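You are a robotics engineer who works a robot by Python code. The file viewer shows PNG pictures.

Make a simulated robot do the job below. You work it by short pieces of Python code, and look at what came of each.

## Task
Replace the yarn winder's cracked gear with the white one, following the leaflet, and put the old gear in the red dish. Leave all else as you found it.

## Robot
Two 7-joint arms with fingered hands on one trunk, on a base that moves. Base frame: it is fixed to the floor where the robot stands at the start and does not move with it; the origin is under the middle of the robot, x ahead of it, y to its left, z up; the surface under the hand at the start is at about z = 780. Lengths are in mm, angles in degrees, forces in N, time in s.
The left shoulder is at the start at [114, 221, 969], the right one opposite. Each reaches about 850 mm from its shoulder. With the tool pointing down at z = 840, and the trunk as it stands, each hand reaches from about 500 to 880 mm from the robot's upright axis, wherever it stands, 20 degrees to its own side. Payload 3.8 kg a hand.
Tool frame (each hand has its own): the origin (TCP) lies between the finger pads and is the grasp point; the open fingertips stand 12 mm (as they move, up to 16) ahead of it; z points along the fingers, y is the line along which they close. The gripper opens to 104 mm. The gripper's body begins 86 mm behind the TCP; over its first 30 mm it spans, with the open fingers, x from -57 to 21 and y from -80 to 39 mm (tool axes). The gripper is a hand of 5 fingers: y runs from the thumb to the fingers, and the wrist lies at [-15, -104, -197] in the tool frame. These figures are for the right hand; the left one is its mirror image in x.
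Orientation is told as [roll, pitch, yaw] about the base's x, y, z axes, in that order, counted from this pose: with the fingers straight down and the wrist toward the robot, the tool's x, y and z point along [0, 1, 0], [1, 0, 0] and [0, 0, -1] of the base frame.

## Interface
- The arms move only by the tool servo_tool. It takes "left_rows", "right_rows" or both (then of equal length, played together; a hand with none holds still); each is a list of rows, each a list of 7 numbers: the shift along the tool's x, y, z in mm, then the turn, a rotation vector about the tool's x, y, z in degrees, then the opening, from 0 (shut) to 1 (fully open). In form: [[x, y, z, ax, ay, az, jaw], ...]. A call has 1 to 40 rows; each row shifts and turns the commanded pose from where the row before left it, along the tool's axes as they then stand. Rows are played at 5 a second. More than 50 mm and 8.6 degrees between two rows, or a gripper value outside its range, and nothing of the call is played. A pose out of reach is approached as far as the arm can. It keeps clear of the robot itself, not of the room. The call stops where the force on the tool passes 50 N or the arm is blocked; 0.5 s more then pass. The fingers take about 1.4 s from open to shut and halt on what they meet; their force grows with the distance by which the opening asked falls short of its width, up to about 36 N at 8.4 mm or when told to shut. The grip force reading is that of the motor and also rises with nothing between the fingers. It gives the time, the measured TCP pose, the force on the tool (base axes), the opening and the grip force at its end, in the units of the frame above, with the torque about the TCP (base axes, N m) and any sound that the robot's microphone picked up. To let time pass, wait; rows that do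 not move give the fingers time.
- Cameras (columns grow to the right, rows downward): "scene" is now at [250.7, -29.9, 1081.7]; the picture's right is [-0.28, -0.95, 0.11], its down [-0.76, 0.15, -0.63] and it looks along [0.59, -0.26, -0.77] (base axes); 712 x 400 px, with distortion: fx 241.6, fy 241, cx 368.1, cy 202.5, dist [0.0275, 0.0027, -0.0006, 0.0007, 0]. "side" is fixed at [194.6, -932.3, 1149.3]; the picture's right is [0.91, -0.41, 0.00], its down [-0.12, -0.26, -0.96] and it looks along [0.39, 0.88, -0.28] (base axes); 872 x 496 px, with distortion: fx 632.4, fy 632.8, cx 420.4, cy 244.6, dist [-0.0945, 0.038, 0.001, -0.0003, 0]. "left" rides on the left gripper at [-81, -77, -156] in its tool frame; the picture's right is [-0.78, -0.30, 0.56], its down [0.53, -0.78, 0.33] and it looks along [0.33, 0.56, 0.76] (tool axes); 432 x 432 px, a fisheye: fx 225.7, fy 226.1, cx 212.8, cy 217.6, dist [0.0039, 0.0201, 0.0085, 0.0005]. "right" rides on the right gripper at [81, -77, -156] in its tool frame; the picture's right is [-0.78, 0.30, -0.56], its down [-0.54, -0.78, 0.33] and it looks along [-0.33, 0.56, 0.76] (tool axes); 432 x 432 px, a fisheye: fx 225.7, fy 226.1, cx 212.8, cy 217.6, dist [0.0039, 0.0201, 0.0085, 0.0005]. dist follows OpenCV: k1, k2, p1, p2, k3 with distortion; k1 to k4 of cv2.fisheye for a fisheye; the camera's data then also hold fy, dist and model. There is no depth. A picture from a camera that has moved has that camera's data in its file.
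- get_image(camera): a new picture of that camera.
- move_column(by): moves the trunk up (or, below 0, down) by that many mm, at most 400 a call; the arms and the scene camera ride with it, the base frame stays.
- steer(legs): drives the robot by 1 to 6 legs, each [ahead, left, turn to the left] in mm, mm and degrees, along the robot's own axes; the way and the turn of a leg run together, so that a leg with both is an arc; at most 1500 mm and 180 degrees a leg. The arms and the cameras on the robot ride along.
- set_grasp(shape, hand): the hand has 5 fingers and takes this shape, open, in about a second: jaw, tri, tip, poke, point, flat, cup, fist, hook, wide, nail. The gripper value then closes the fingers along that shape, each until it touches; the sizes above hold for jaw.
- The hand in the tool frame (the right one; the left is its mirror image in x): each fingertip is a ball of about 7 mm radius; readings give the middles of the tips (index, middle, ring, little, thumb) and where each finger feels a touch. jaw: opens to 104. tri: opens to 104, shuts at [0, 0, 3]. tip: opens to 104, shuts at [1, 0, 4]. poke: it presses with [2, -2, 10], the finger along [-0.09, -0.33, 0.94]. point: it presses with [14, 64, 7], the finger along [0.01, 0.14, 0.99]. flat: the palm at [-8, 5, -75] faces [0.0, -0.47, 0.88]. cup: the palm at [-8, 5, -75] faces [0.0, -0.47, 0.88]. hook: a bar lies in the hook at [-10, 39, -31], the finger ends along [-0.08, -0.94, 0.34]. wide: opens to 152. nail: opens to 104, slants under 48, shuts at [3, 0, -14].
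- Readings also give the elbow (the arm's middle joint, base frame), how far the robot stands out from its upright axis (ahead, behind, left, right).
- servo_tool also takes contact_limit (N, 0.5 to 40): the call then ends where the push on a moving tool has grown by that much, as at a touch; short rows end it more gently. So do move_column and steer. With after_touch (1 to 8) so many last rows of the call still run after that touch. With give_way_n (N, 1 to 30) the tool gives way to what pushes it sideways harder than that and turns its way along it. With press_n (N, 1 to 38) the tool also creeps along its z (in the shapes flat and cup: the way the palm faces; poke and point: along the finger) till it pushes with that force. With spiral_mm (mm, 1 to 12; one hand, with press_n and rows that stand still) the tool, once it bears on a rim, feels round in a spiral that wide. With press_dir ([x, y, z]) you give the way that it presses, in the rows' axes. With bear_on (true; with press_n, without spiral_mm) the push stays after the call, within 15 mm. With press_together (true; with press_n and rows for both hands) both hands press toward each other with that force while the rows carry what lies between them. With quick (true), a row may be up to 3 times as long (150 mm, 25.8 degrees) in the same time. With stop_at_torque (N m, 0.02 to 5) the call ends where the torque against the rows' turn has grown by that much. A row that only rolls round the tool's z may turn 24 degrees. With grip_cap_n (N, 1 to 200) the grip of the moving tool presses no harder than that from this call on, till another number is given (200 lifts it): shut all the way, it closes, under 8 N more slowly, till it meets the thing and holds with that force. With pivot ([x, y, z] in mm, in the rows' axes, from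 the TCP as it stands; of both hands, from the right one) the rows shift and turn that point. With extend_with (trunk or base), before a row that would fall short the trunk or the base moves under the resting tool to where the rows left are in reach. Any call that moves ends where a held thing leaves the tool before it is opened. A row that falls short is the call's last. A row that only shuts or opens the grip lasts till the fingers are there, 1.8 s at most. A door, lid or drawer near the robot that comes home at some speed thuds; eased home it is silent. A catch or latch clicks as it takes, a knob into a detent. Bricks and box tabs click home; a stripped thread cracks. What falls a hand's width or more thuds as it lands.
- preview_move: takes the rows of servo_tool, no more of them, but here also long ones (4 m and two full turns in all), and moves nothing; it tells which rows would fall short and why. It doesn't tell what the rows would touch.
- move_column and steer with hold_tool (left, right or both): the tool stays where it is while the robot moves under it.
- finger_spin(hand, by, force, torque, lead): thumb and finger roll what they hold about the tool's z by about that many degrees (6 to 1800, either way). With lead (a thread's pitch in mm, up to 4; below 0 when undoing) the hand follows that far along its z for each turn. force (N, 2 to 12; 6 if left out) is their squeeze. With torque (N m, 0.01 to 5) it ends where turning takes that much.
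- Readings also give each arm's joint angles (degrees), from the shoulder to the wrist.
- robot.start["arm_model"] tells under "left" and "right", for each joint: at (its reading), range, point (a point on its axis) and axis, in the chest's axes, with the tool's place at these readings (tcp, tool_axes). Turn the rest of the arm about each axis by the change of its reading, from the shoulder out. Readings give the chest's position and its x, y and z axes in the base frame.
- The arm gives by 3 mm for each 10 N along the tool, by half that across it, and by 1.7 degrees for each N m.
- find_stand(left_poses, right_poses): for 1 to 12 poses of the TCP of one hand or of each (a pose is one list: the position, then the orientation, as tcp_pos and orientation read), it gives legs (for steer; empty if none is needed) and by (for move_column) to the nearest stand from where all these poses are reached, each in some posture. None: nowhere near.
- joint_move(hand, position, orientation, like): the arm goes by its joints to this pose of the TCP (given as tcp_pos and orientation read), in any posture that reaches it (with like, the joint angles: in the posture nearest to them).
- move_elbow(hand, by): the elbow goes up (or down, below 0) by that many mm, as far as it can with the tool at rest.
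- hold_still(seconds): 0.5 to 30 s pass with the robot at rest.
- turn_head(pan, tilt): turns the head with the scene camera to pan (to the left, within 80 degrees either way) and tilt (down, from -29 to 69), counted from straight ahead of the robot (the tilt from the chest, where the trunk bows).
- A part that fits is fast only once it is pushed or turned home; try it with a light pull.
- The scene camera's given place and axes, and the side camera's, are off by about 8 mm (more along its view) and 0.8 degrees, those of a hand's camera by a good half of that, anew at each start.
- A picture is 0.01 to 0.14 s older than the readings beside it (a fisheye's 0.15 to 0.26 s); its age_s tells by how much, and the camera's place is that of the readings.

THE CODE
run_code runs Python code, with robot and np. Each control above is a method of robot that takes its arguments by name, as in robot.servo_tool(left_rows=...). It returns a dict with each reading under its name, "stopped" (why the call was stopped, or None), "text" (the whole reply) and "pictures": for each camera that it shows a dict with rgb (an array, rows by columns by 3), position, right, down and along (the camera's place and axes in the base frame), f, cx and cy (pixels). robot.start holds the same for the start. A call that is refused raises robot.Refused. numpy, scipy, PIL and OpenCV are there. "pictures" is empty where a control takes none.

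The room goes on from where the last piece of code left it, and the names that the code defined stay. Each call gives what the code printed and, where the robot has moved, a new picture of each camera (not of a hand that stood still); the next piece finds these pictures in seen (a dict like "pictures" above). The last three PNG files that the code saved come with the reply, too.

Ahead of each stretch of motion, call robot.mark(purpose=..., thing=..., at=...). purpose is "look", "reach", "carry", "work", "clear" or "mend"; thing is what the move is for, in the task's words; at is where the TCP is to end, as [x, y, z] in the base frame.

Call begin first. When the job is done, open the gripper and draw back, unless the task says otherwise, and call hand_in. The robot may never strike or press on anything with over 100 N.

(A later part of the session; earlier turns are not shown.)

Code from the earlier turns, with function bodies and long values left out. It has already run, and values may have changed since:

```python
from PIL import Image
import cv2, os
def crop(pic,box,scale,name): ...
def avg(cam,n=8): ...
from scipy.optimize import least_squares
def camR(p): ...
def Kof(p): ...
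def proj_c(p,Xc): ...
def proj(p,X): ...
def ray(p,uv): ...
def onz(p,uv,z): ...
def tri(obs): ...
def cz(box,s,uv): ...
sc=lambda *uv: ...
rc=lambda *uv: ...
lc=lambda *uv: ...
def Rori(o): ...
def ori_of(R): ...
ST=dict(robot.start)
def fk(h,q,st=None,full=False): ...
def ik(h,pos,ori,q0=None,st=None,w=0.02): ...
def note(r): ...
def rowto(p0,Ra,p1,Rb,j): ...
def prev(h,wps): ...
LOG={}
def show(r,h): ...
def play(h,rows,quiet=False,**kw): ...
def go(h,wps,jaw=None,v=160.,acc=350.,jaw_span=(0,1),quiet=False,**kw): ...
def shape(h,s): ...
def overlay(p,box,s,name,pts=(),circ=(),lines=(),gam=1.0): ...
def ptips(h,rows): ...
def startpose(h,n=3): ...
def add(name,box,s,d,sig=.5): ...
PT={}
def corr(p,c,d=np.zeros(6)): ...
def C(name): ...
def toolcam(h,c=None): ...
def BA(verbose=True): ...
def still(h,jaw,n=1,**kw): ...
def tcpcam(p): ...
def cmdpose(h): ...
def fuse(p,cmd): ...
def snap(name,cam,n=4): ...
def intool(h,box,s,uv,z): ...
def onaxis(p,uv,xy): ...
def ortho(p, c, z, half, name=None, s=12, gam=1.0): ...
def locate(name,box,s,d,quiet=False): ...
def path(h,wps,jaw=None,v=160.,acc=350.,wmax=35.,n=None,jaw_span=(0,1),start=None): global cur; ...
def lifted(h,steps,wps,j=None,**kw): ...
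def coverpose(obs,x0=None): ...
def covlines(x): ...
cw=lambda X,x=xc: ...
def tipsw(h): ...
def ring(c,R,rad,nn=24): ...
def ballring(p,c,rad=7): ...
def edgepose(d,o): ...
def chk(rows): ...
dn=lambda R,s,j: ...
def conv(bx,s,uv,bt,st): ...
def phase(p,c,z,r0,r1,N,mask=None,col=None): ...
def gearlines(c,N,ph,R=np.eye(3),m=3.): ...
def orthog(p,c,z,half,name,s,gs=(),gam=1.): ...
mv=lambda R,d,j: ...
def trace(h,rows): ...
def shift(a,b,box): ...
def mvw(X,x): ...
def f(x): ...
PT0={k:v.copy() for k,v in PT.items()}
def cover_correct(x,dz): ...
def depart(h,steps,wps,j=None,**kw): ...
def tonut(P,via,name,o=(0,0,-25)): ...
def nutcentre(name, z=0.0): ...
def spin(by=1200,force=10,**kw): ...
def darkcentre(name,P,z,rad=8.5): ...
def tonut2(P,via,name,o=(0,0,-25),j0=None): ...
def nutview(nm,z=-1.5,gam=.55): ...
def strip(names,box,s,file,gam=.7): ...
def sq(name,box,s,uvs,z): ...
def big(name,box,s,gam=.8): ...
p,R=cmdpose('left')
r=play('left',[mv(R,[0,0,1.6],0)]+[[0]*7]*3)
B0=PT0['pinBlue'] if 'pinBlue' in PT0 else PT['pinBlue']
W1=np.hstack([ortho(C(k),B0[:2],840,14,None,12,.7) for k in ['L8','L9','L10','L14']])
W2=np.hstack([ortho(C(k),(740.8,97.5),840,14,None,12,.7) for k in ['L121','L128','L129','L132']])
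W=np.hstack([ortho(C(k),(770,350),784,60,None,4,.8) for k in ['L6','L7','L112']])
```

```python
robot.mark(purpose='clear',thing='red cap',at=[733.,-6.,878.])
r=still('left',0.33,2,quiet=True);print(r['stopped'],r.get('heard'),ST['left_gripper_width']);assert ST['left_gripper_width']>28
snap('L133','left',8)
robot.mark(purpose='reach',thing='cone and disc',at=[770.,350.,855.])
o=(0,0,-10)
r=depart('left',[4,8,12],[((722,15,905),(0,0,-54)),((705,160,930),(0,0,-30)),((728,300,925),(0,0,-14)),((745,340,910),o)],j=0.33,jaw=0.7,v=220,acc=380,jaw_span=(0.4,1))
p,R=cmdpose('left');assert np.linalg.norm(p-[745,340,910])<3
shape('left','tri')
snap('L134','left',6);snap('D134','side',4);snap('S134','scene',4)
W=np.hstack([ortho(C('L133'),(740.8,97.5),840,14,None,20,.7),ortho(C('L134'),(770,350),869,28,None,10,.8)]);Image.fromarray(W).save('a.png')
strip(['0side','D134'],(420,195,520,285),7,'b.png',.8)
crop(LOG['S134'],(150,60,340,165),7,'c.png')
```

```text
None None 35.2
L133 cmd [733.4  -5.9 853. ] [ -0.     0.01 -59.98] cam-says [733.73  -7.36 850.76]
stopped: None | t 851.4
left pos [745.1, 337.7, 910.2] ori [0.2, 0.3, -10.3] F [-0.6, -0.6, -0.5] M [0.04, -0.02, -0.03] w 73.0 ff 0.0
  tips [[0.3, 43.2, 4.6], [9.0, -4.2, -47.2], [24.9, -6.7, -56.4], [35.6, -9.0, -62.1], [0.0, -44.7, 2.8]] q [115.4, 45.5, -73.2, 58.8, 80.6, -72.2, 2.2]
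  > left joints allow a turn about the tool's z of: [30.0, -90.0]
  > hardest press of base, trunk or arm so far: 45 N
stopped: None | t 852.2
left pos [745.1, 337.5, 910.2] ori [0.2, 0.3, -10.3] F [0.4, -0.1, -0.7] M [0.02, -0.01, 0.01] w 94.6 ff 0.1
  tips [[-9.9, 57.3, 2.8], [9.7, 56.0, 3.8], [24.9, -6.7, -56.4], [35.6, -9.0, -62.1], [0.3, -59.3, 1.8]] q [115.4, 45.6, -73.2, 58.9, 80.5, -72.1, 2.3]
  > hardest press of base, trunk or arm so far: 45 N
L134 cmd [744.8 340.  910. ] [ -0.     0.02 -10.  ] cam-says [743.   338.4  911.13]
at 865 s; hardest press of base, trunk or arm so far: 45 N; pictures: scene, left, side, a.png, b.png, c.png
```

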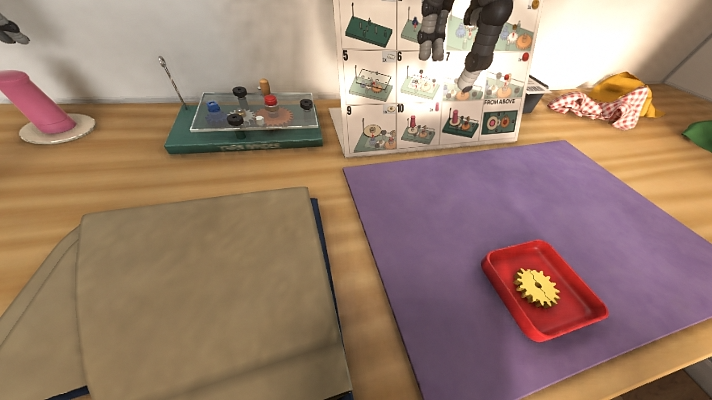

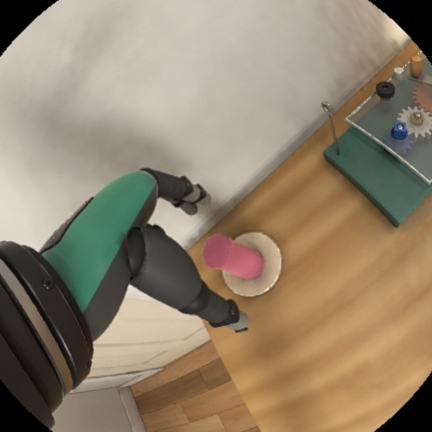

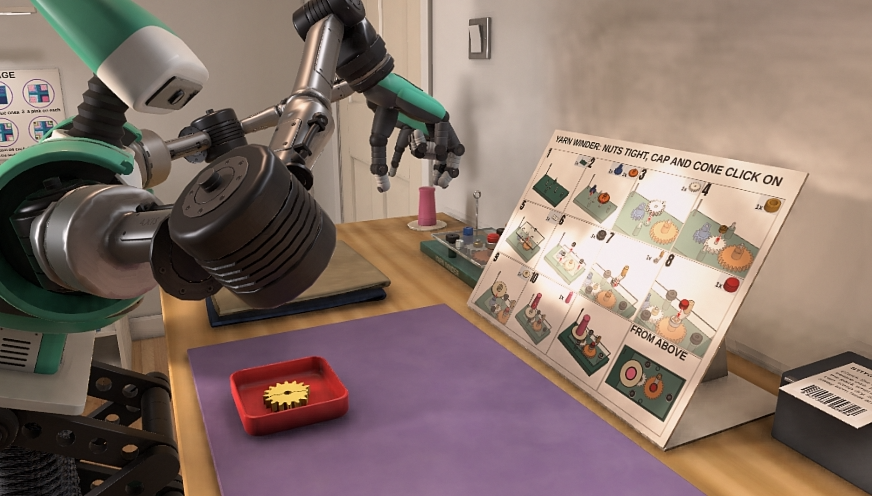

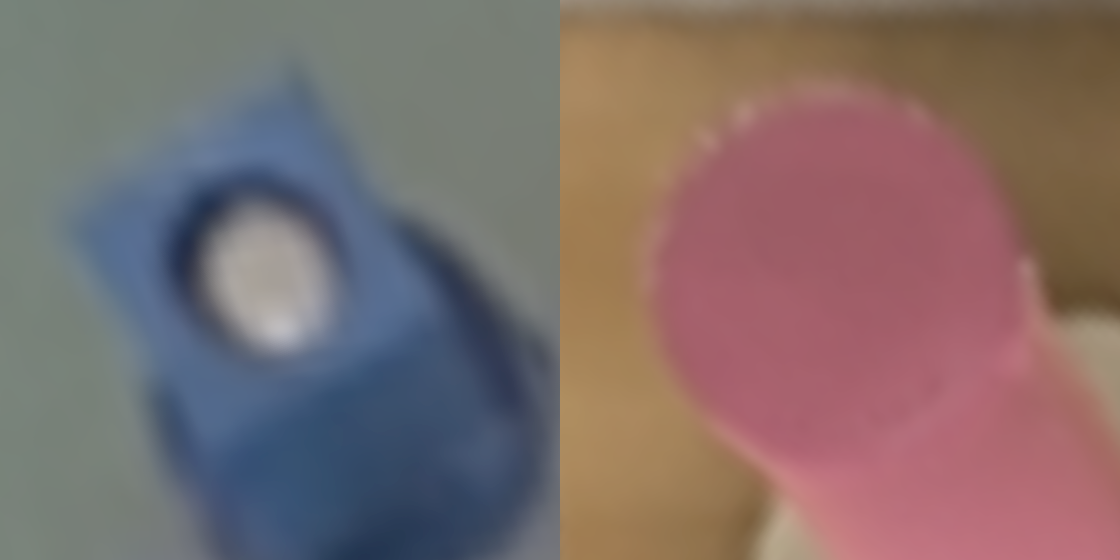

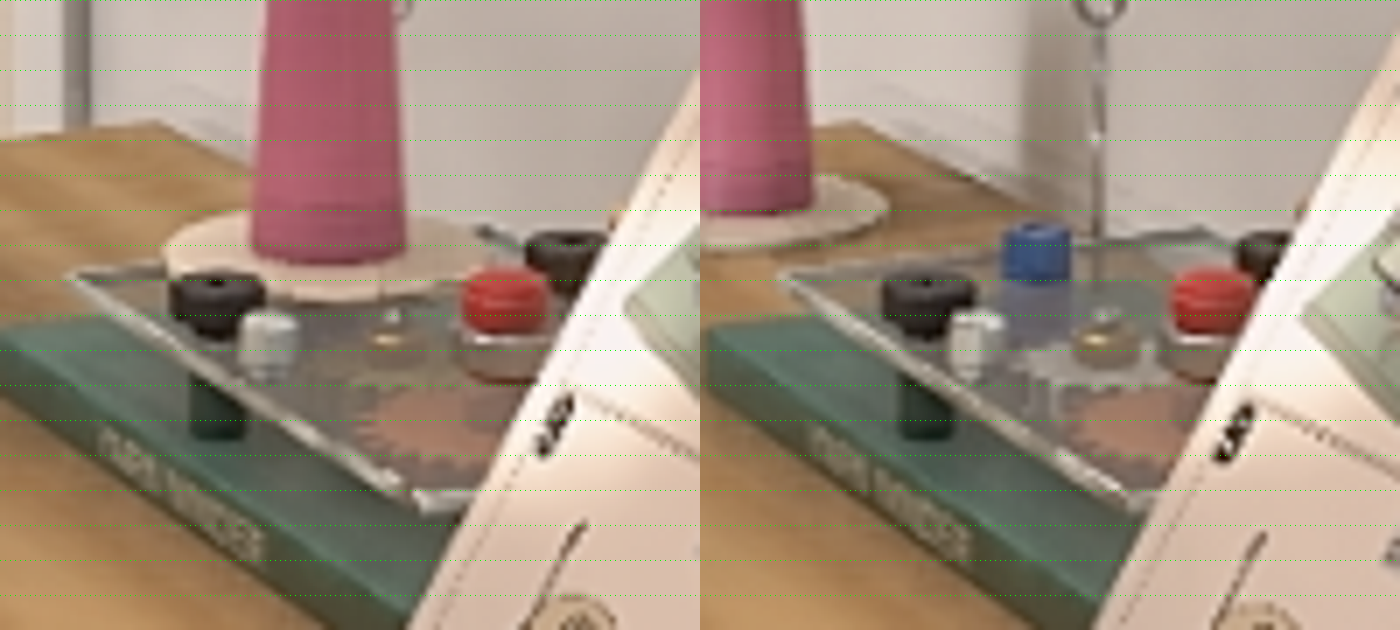

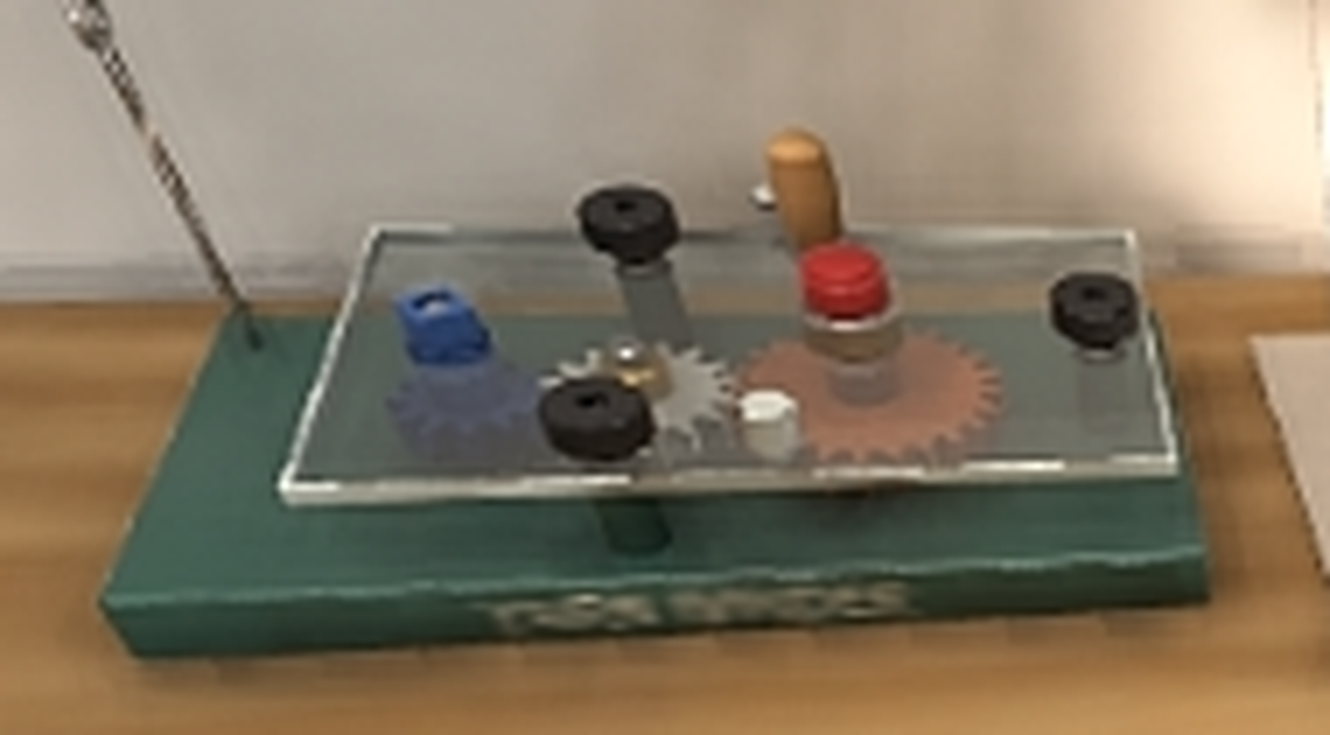

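```python
o=(0,0,-10)
r=go('left',[((766,349,897),o),((770.4,350.2,882),o)],jaw=0.56,v=55,quiet=True);assert not r['stopped']
r=play('left',path('left',[((770.4,350.2,855),o)],v=25)+[[0,0,0,0,0,0,.56]],contact_limit=3)
snap('L135','left',6)
strip(['L7','L135'],(160,200,300,330),5,'a.png',.8)
print(shift(LOG['L7']['rgb'],LOG['L135']['rgb'],(240,225,300,320)))
```

```text
stopped: None | t 872.4
left pos [771.0, 350.0, 853.7] ori [0.2, 0.3, -10.3] F [0.2, 0.8, -0.5] M [-0.03, 0.03, -0.01] w 58.4 ff 0.1
  tips [[-8.7, 36.1, 3.9], [9.1, 37.5, 4.1], [25.0, -6.8, -55.1], [35.6, -7.8, -61.2], [-0.4, -36.1, 2.9]] q [110.0, 41.1, -72.2, 49.4, 80.1, -65.9, -3.5]
  > left joints allow a turn about the tool's z of: [20.0, -80.0]
  > hardest press of base, trunk or arm so far: 45 N
L135 cmd [770.6 350.3 855. ] [  0.    -0.01 -10.  ] cam-says [769.25 350.63 853.83]
(array([ 0.99, -0.19], dtype=float32), 0.983)
at 872 s; hardest press of base, trunk or arm so far: 45 N; pictures: scene, left, side, a.png
```

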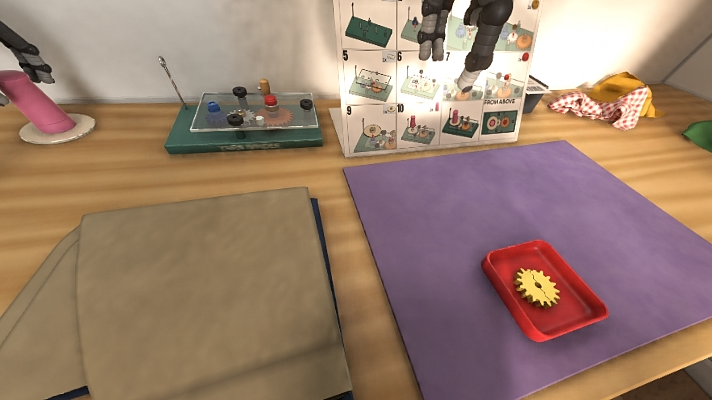

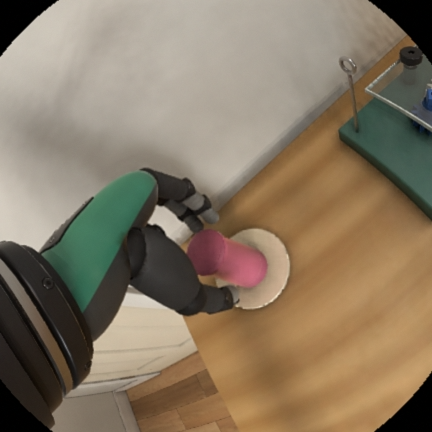

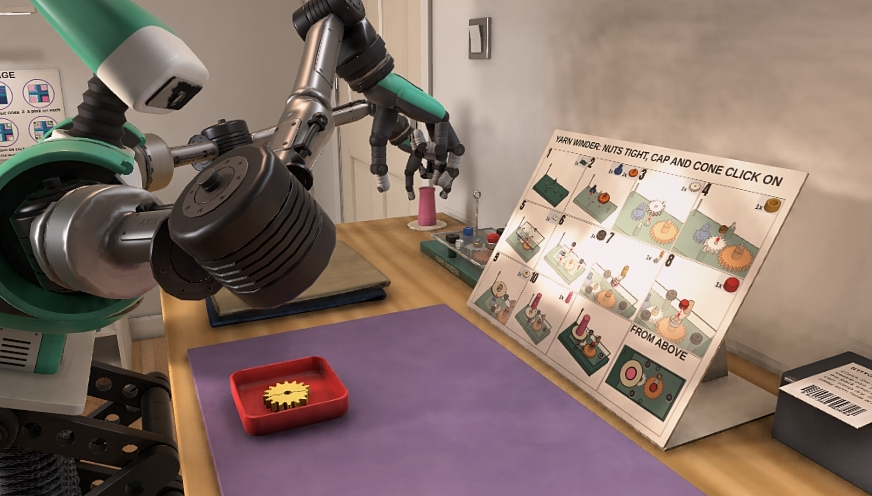

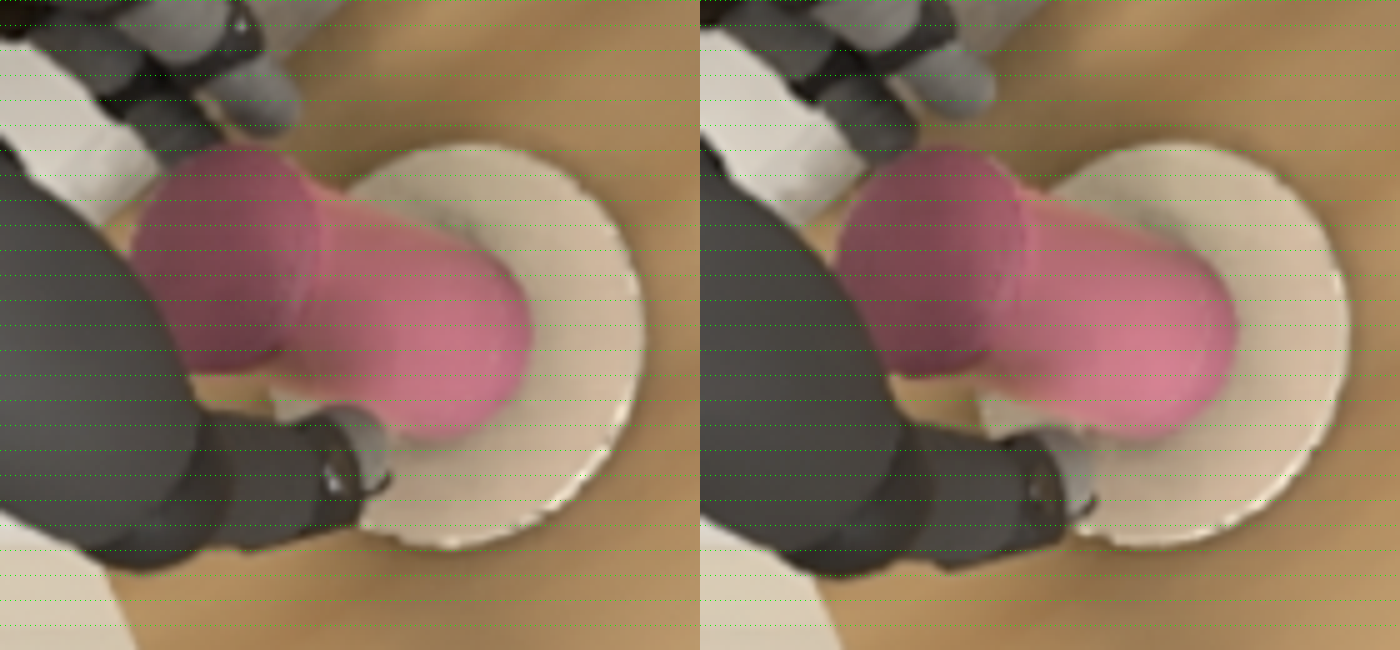

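```python
r=play('left',[[-1.0,-0.5,0,0,0,0,.45],[0,0,0,0,0,0,0]],grip_cap_n=20)
assert 20<ST['left_gripper_width']<36 and ST['left_finger_force']>10
robot.mark(purpose='carry',thing='cone and disc',at=[741.,97.5,903.])
o=(0,0,16)
wps=[((756,336,905),(0,0,-7)),((714,252,935),(0,0,3)),((706,170,937),(0,0,12)),((731,106,932),o),((741.2,97.7,921),o)]
print(prev('left',wps+[((741.2,97.7,903),o)])[:300])
r=depart('left',[3,7],wps,j=0,v=150,acc=250)
still('left',0,2,quiet=True)
snap('L136','left',8);snap('S136','scene',6);snap('D136','side',4)
crop(LOG['L136'],(150,120,400,350),4,'a.png')
crop(LOG['S136'],(160,35,270,135),9,'b.png');crop(LOG['D136'],(430,170,510,260),10,'c.png')
```

```text
stopped: None | t 874.1
left pos [770.0, 349.4, 854.6] ori [0.2, 0.3, -10.3] F [0.3, 0.0, 0.3] M [-0.05, -0.05, 0.04] w 27.0 ff 19.3
  tips [[-8.8, 18.7, 4.1], [8.3, 20.8, 4.0], [25.1, -7.1, -57.5], [36.5, -7.3, -63.9], [0.4, -22.5, 3.1]] q [109.9, 41.5, -72.2, 50.3, 79.9, -66.0, -3.1]
  > left_touch: [[-7.3, 14.4, 3.9], [6.9, 16.9, 4.1], -, -, [0.5, -18.2, 3.5]]
  > left joints allow a turn about the tool's z of: [20.0, -80.0]
  > hardest press of base, trunk or arm so far: 45 N
every row is in reach
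left fingertips at the last pose, as now bent (base frame): [[762.0, 94.0, 899.0], [759.0, 112.0, 899.0], [727.0, 120.0, 961.0], [723.0, 130.0, 967.0], [720.0, 92.0, 900.0]]
stopped: None | t 877.8
left pos [740.8, 98.4, 919.9] ori [0.0, 0.2, 15.9] F [0.6, 0.7, -1.5] M [0.02, -0.01, 0.03] w 25.1 ff 19.9
  tips [[-8.8, 18.7, 4.1], [8.3, 20.8, 4.0], [24.8, -4.4, -66.1], [38.1, -4.8, -71.1], [0.4, -22.5, 3.1]] q [121.9, 19.0, -82.9, 62.9, 62.9, -84.9, 58.3]
  > left_touch: [[-7.0, 15.1, 4.7], [6.3, 16.4, 3.6], -, -, [1.8, -16.9, 2.4]]
  > left joints allow a turn about the tool's z of: [80.0, -40.0]
  > hardest press of base, trunk or arm so far: 45 N
L136 cmd [741.05  97.7  921.  ] [ 0.    0.   15.99] cam-says [739.62  97.41 920.3 ]
at 878 s; hardest press of base, trunk or arm so far: 45 N; pictures: scene, left, side, a.png, b.png, c.png
```

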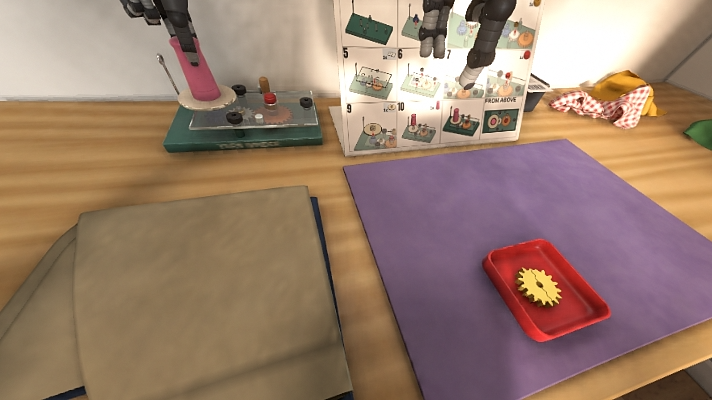

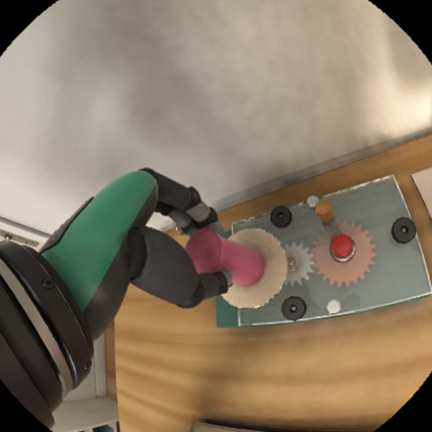

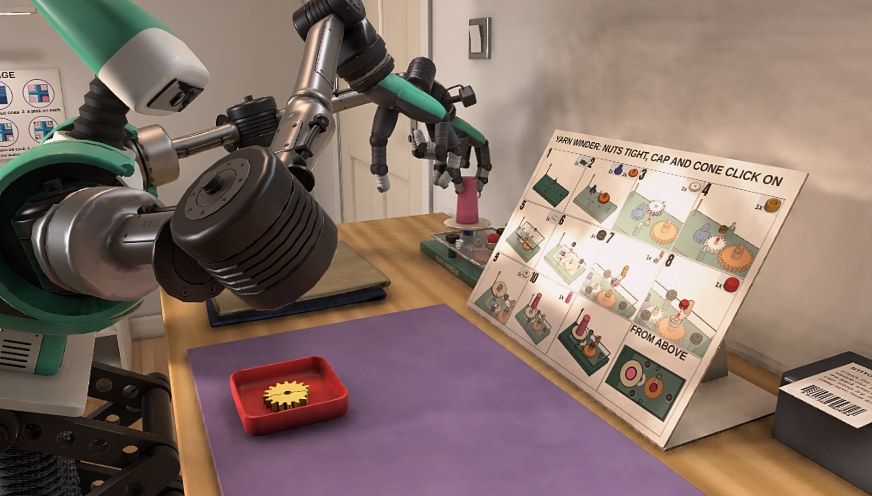

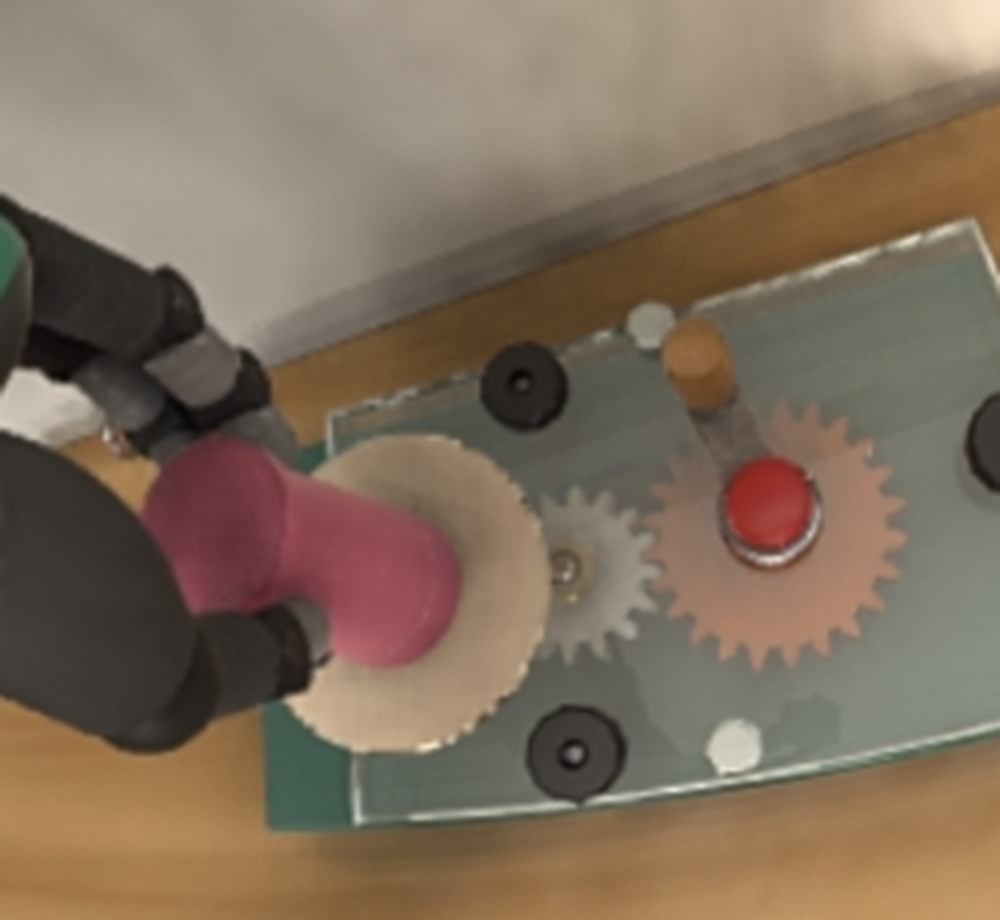

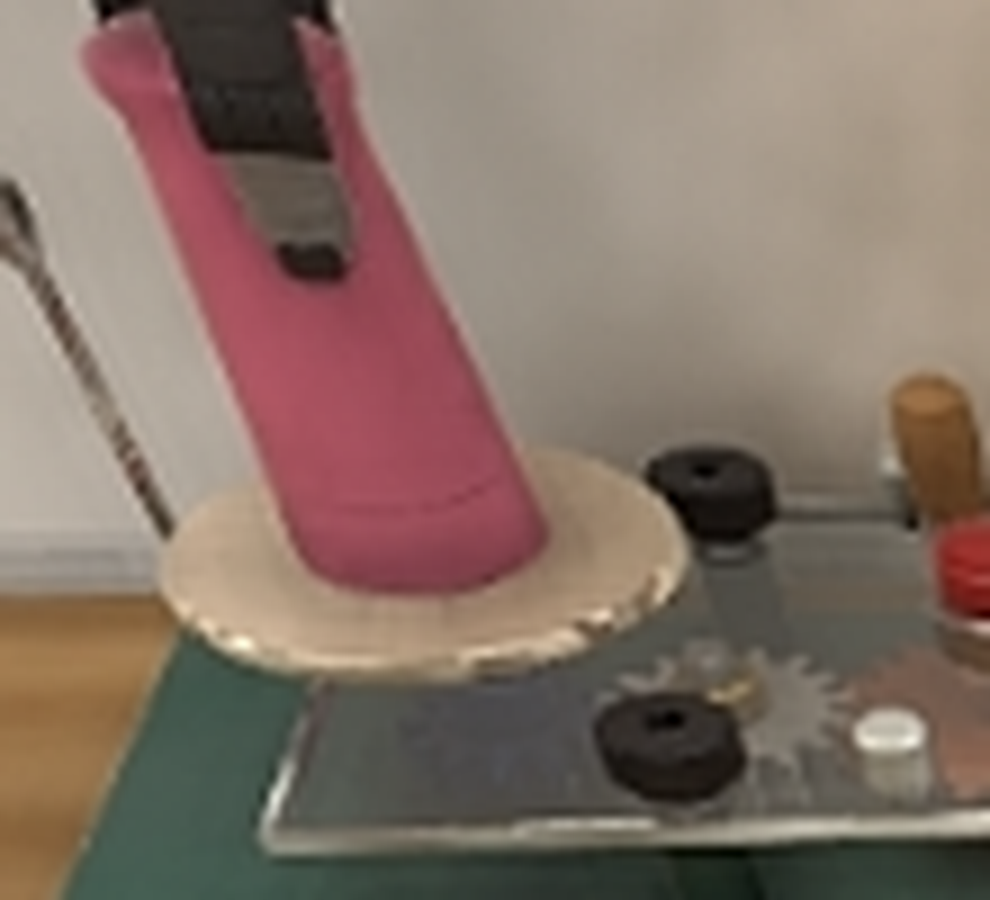

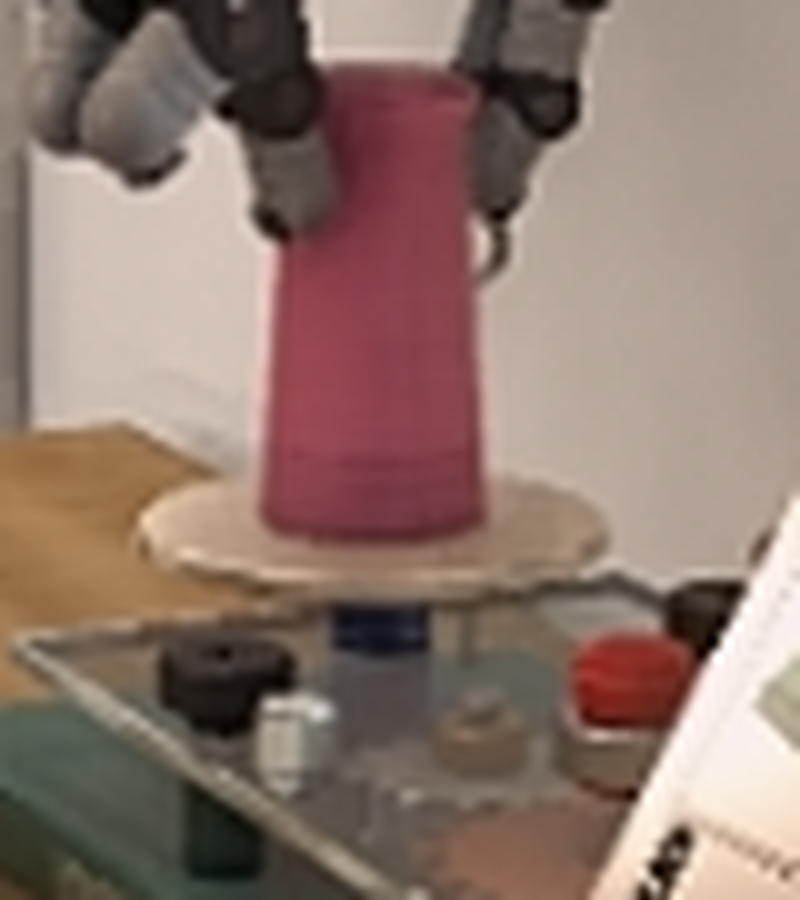

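```python
from scipy.ndimage import map_coordinates,gaussian_filter
b6=(150,120,400,350)
PT['cap']=np.array([737.25,-4.2,849.5])
gC=cv2.cvtColor(LOG['L136']['rgb'],cv2.COLOR_RGB2GRAY)
im=Image.fromarray(LOG['L136']['rgb']).crop((380,210,430,255)).resize((500,450),Image.BICUBIC);im.save('c.png')
def rimfit(name,c0,z,r=None,arc=(0,360),w=3.):
    c=C(name);rgb=gaussian_filter(LOG[name]['rgb'].astype(float),(0.5,0.5,0));g=rgb[...,0]*.6+rgb[...,1]*.4
    cen=np.array(c0,float);rr=r or 44.5
    for it in range(3):
        P=[]
        for a in np.radians(np.arange(arc[0],arc[1],4)):
            s=np.linspace(rr-w,rr+w,41);X=np.c_[cen[0]+s*np.cos(a),cen[1]+s*np.sin(a),np.full(41,z)]
            uv=proj(c,X);v=map_coordinates(g,[uv[:,1],uv[:,0]],order=3);dv=-np.gradient(v);k=np.argmax(dv)
            if 0<k<40 and dv[k]>0.6: P.append(X[k,:2])
        P=np.array(P)
        f=least_squares(lambda x:np.hypot(*(P-x[:2]).T)-(r or x[2]),[*cen[:2],rr],loss='soft_l1',f_scale=.3)
        cen=f.x[:2];rr=r or f.x[2]
    return cen,rr,np.std(f.fun),len(P)
for z in (783,784,785):
    print('table',z,rimfit('L135',(770,350),z,arc=(-230,-10)),rimfit('L134',(770,350),z,arc=(-250,10)))
```

```text
table 783 (array([769.49, 350.2 ]), np.float64(45.23053074862231), np.float64(0.30187850675202976), 55) (array([771.06, 350.99]), np.float64(45.35141805460191), np.float64(0.3768287451761913), 64)
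table 784 (array([769.09, 349.94]), np.float64(45.043180629534575), np.float64(0.30187850963231383), 55) (array([770.65, 350.72]), np.float64(45.19718273857216), np.float64(0.37105648235325017), 64)
table 785 (array([768.69, 349.66]), np.float64(44.842259292131324), np.float64(0.30148613144294134), 55) (array([770.23, 350.46]), np.float64(45.02673176126087), np.float64(0.3696730556378529), 64)
at 878 s; hardest press of base, trunk or arm so far: 45 N; pictures: c.png
```

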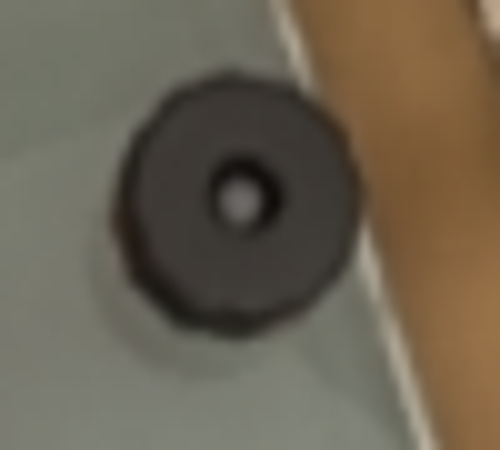

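```python
t,Rt=locate('L136',b6,4,{'nutR':(1018.4,438.4),'nutF':(573,753),'nutB':(521,380),'pinI':(564,567),'cap':(769,502)})
for z in (849,850,851):
    print('L',z,rimfit('L136',(741,97.5),z,arc=(-200,10)), rimfit('L136',(741,97.5),z,r=45,arc=(-200,10))[0])
locate('S136',(160,35,270,135),9,{'nutF':(668,719),'nutB':(706,470)})
locate('D136',(430,170,510,260),10,{'nutF':(222,653)})
for z in (849,850,851):
    print('S',z,rimfit('S136',(741,97.5),z,r=45,arc=(60,290),w=5),'D',rimfit('D136',(741,97.5),z,r=45,arc=(140,340),w=6))
cs=[((740.8,97.6,850),45),((740.8,97.6,850),21.5),((740.8,97.6,934.5),18.3)]
overlay(C('L136'),(175,205,305,325),8,'a.png',circ=cs,gam=.75)
overlay(C('S136'),(165,32,245,122),11,'b.png',circ=cs,gam=.8)
overlay(C('D136'),(435,170,505,245),13,'c.png',circ=cs+[((740.8,97.6,828),9.6)],gam=.8)
```

```text
L136 shift [-0.8   0.24 -0.29  0.    0.08  0.08] res px [-0.1 -0.2  0.1  0.3  0.3  0.7 -0.2  0.5 -0.1 -0.8]
  true TCP [739.59  98.09 920.23] [ 0.02  0.23 15.94]  minus cmd [-1.46  0.39 -0.77]
L 849 (array([739.78,  99.57]), np.float64(45.22441564220191), np.float64(0.5449932049286402), 53) [739.8  99.3]
L 850 (array([739.53,  99.14]), np.float64(45.02790941665312), np.float64(0.5512355222596385), 53) [739.52  99.12]
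L 851 (array([739.27,  98.69]), np.float64(44.81385351117228), np.float64(0.5538679439784037), 53) [739.3   98.91]
S136 shift [-0.13  0.29 -0.11  0.02  0.03  0.03] res px [-0.3  0.1  0.2 -0. ]
D136 shift [ 0.01  0.05  0.19  0.06 -0.03  0.01] res px [-0.  -0.1]
S 849 (array([738.  ,  98.72]), 45, np.float64(1.7745301389715031), 56) D (array([741.36, 100.92]), 45, np.float64(1.9021454899124481), 37)
S 850 (array([736.49,  98.28]), 45, np.float64(1.704481518285985), 55) D (array([739.65,  97.61]), 45, np.float64(1.9441445301314593), 37)
S 851 (array([734.92,  97.85]), 45, np.float64(1.6920761642431983), 56) D (array([737.83,  94.08]), 45, np.float64(1.953150965729295), 37)
at 878 s; hardest press of base, trunk or arm so far: 45 N; pictures: a.png, b.png, c.png
```

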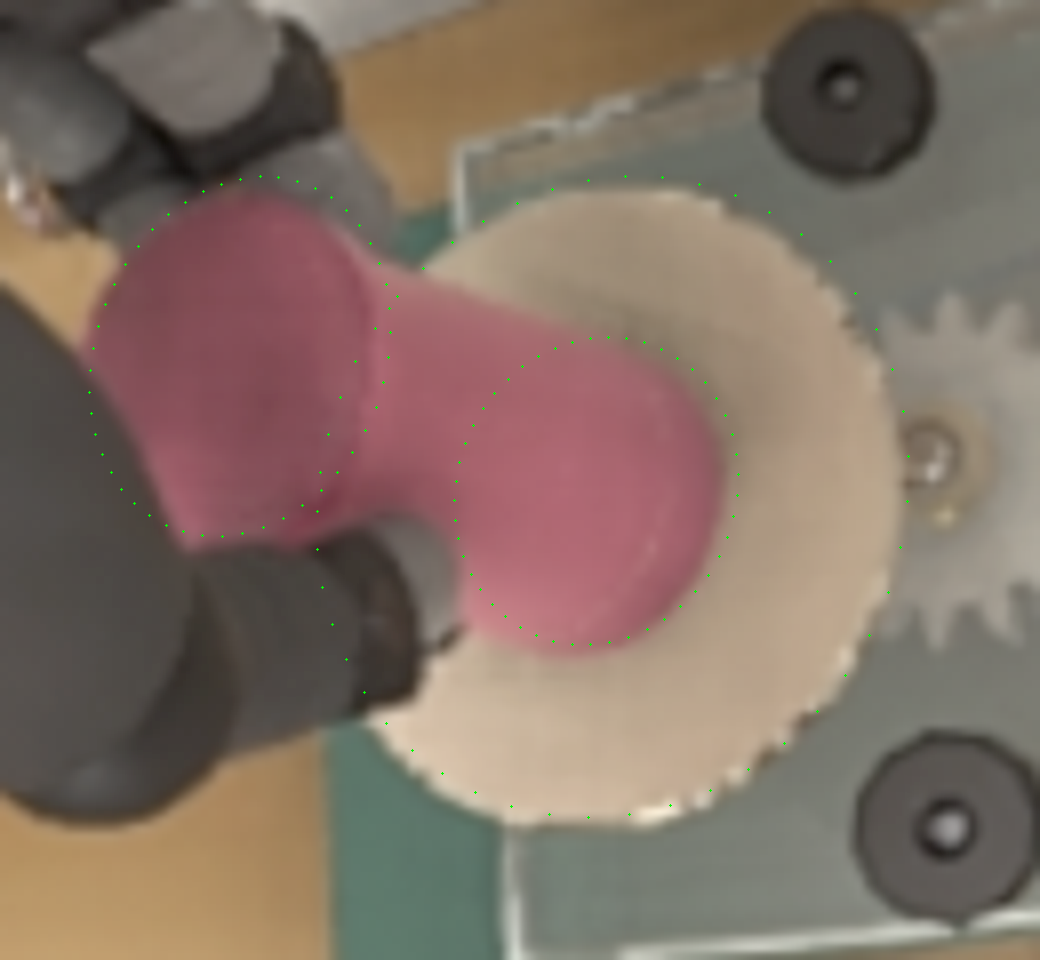

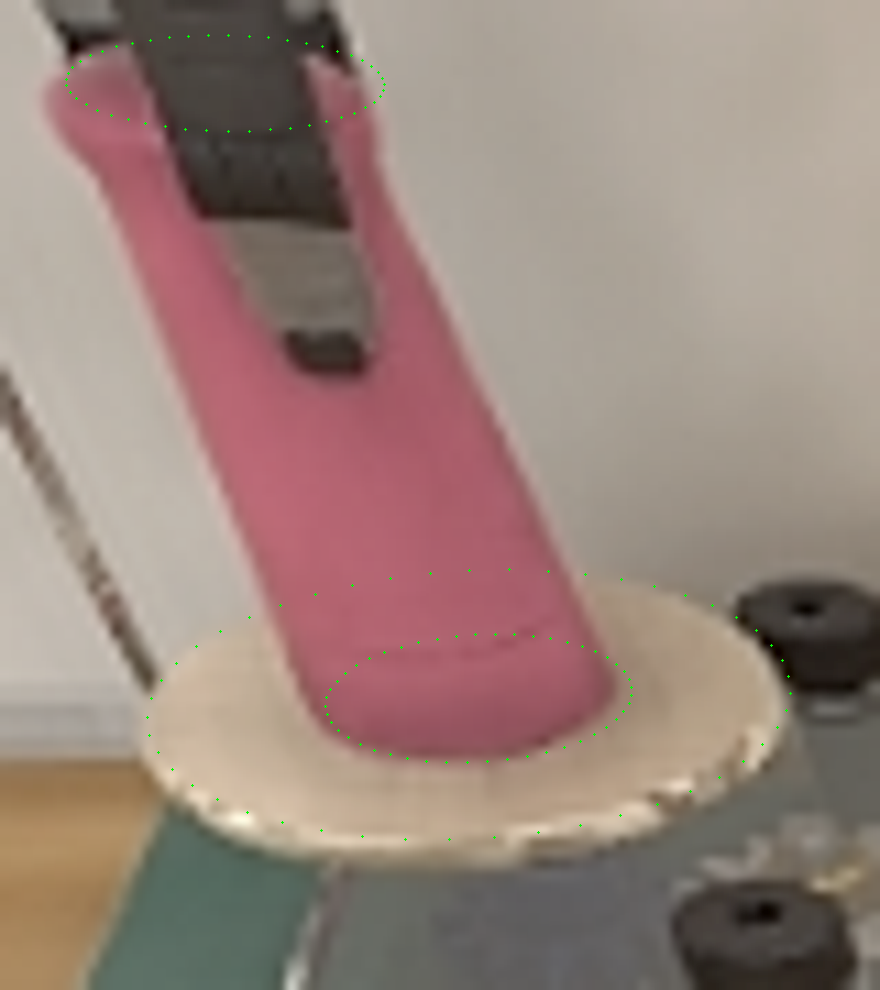

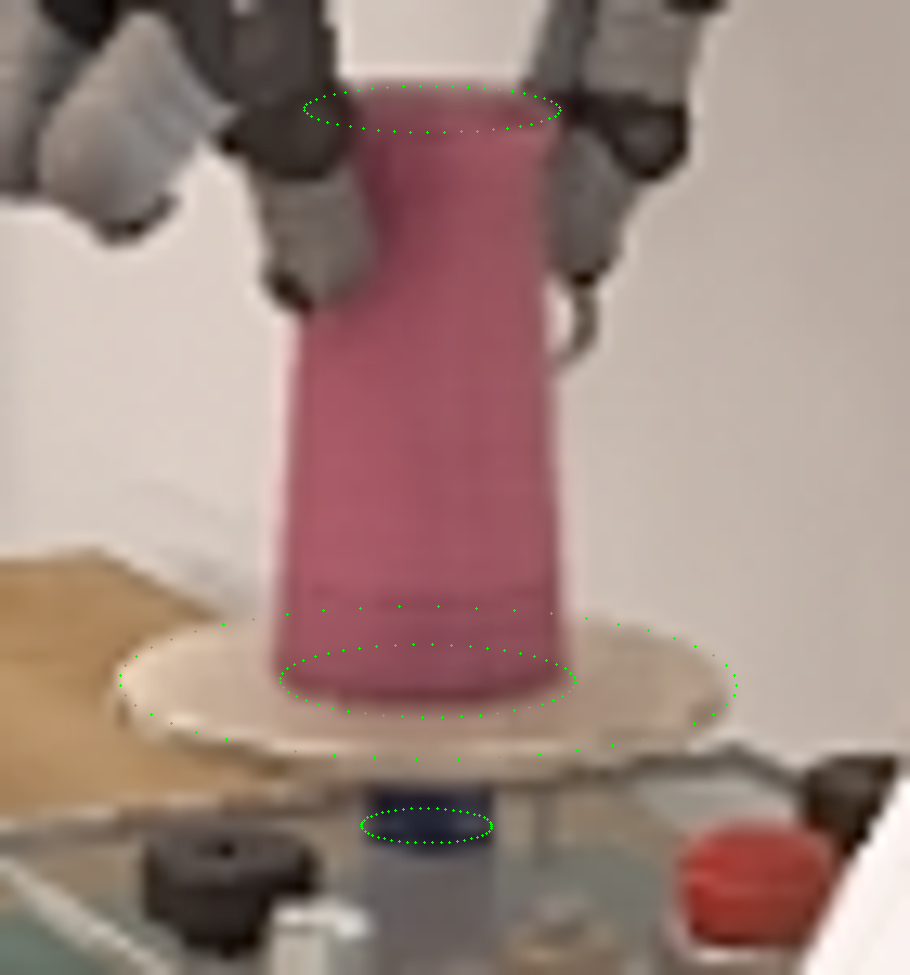

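```python
p,R=cmdpose('left')
rows=[mv(R,[1.3,-1.5,-2],0)]+[mv(R,[0,0,-1.5],0)]*12
ST.pop('heard',None)
r=play('left',rows,contact_limit=3)
print(cmdpose('left')[0])
snap('L137','left',8);snap('S137','scene',6);snap('D137','side',4)
strip(['0side','D137'],(430,175,510,260),9,'a.png',.8)
crop(LOG['S137'],(160,35,270,135),9,'b.png')
```

```text
stopped: stopped in row 13 (left hand): the force on the tool changed by as much as was asked; the commanded pose now lies on the row's line, as far along as the tool got | t 881.7
left pos [741.4, 95.3, 903.1] ori [0.0, 0.1, 15.8] F [0.5, 0.3, -0.1] M [0.04, -0.03, -0.02] w 25.1 ff 19.8
  tips [[-8.5, 18.8, 3.9], [8.7, 19.9, 3.4], [24.8, -4.4, -66.1], [38.1, -4.8, -71.1], [0.1, -23.1, 2.3]] q [120.2, 19.0, -83.2, 63.3, 61.7, -83.8, 59.1]
  > left_touch: [[-5.9, 15.0, 4.1], [7.6, 16.4, 4.2], -, -, [0.6, -17.5, 2.9]]
  > left joints allow a turn about the tool's z of: [80.0, -40.0]
  > hardest press of base, trunk or arm so far: 45 N
  > stopped in row 13 (left hand): the force on the tool changed by as much as was asked; the commanded pose now lies on the row's line, as far along as the tool got
[742.35  96.05 903.  ]
L137 cmd [742.35  96.05 903.  ] [ 0.  0. 16.] cam-says [742.86  95.58 902.92]
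at 882 s; hardest press of base, trunk or arm so far: 45 N; pictures: scene, left, side, a.png, b.png
```

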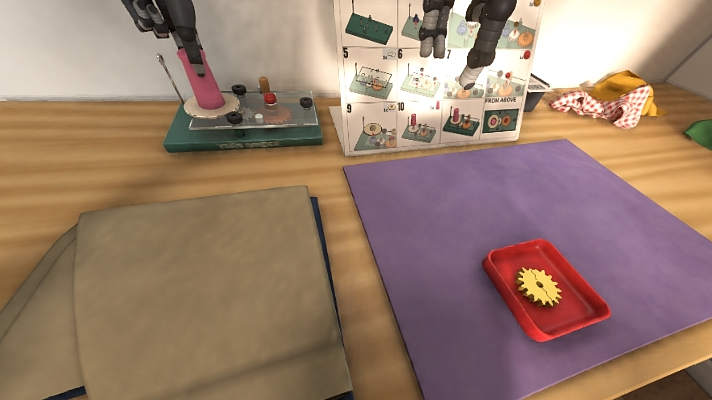

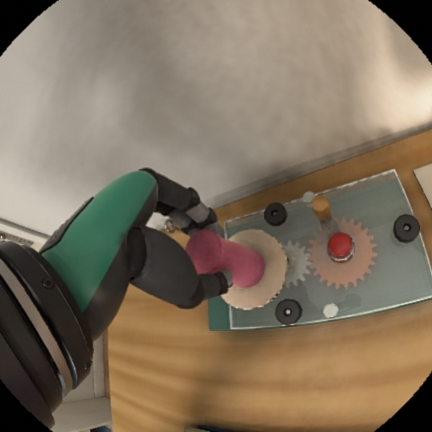

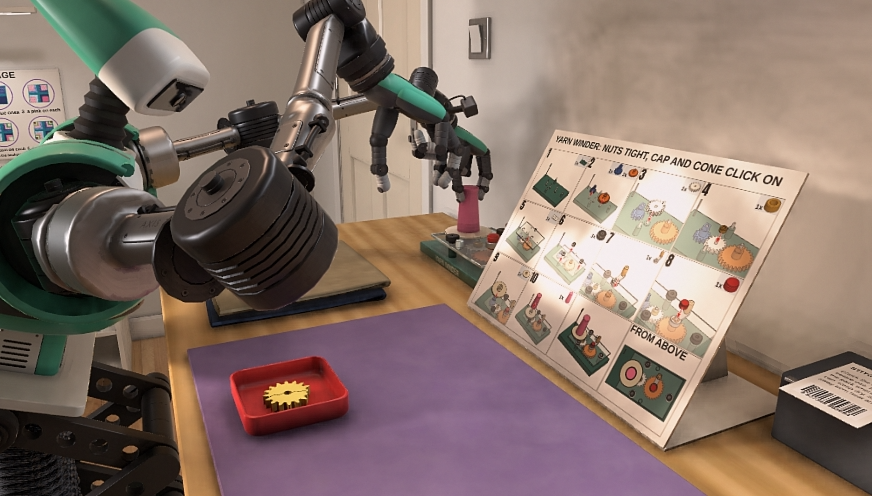

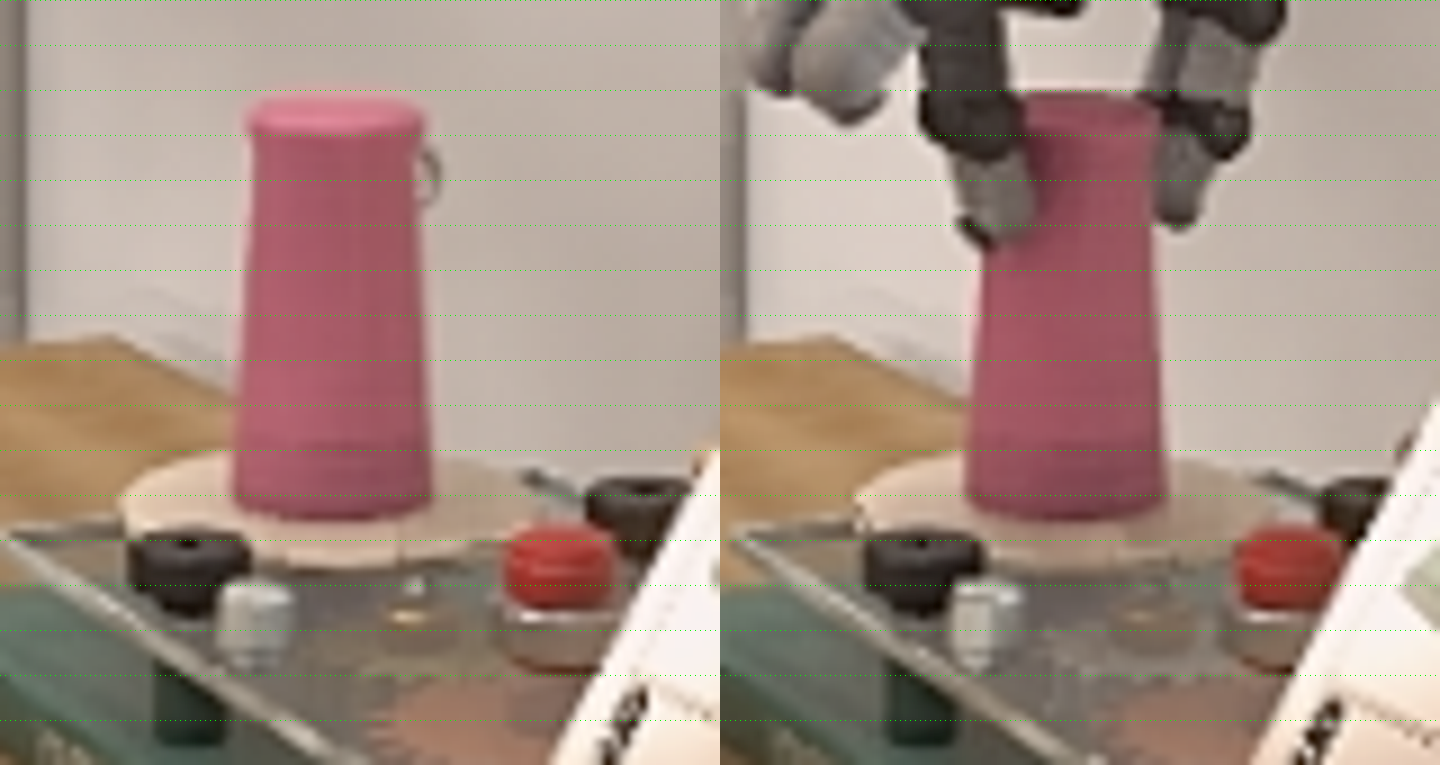

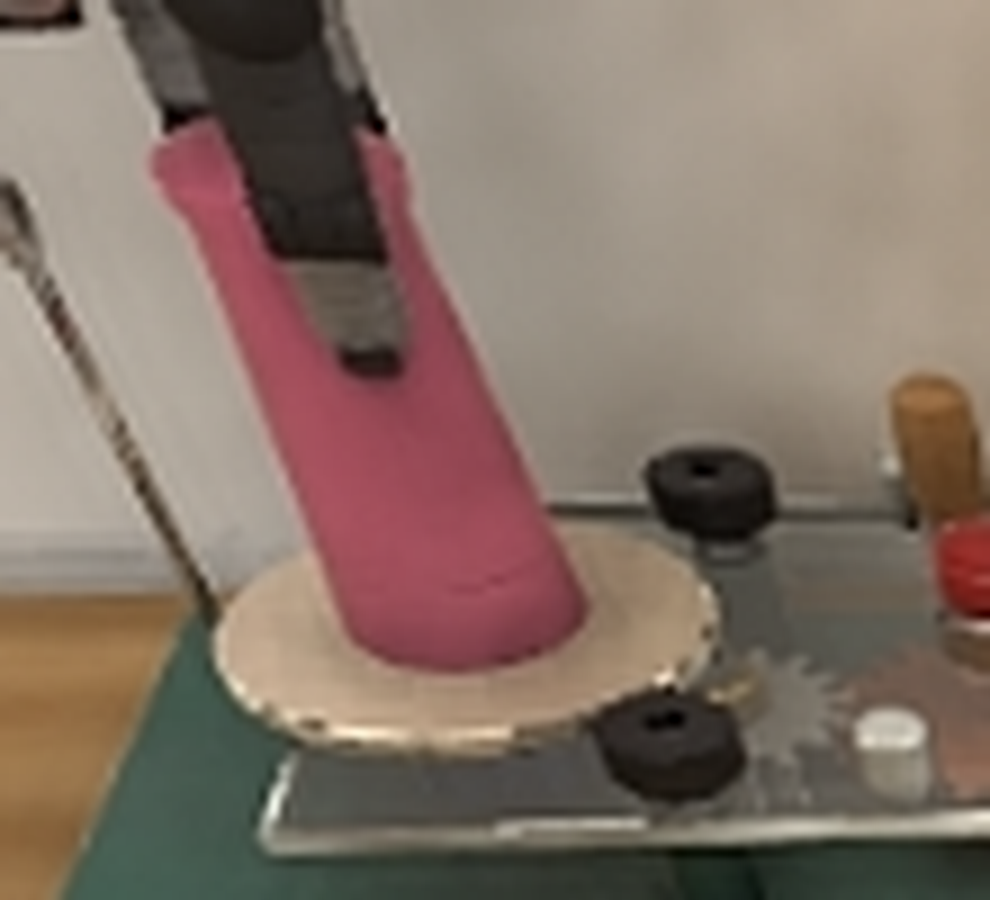

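```python
robot.mark(purpose='work',thing='cone and disc',at=[741.4,97.,902.])
p,R=cmdpose('left');ST.pop('heard',None)
r=play('left',[mv(R,[-1.0,1.0,0],0)]+[[0]*7]*8,press_n=15)
print(cmdpose('left')[0],r.get('heard'))
snap('D138','side',4)
strip(['0side','D138'],(430,175,510,260),9,'a.png',.8)
```

```text
stopped: None | t 883.6
left pos [740.1, 96.4, 901.2] ori [-0.4, -0.4, 15.7] F [1.2, -0.9, 14.1] M [0.02, -0.05, 0.01] w 25.8 ff 19.9
  tips [[-8.5, 18.8, 3.9], [8.7, 19.9, 3.4], [24.8, -4.4, -66.1], [38.1, -4.8, -71.1], [0.1, -23.1, 2.3]] q [119.8, 19.7, -83.0, 64.5, 61.1, -83.4, 59.8]
  > left_mean force: [1.32, -0.63, 12.78]
  > left_touch: [[-6.1, 15.1, 3.8], [6.4, 16.5, 3.7], -, -, [1.1, -18.0, 3.1]]
  > right_mean force: [0.04, -0.17, -0.12]
  > left joints allow a turn about the tool's z of: [80.0, -40.0]
  > hardest press of base, trunk or arm so far: 45 N
[741.1   97.15 893.  ] None
at 884 s; hardest press of base, trunk or arm so far: 45 N; pictures: scene, side, a.png
```

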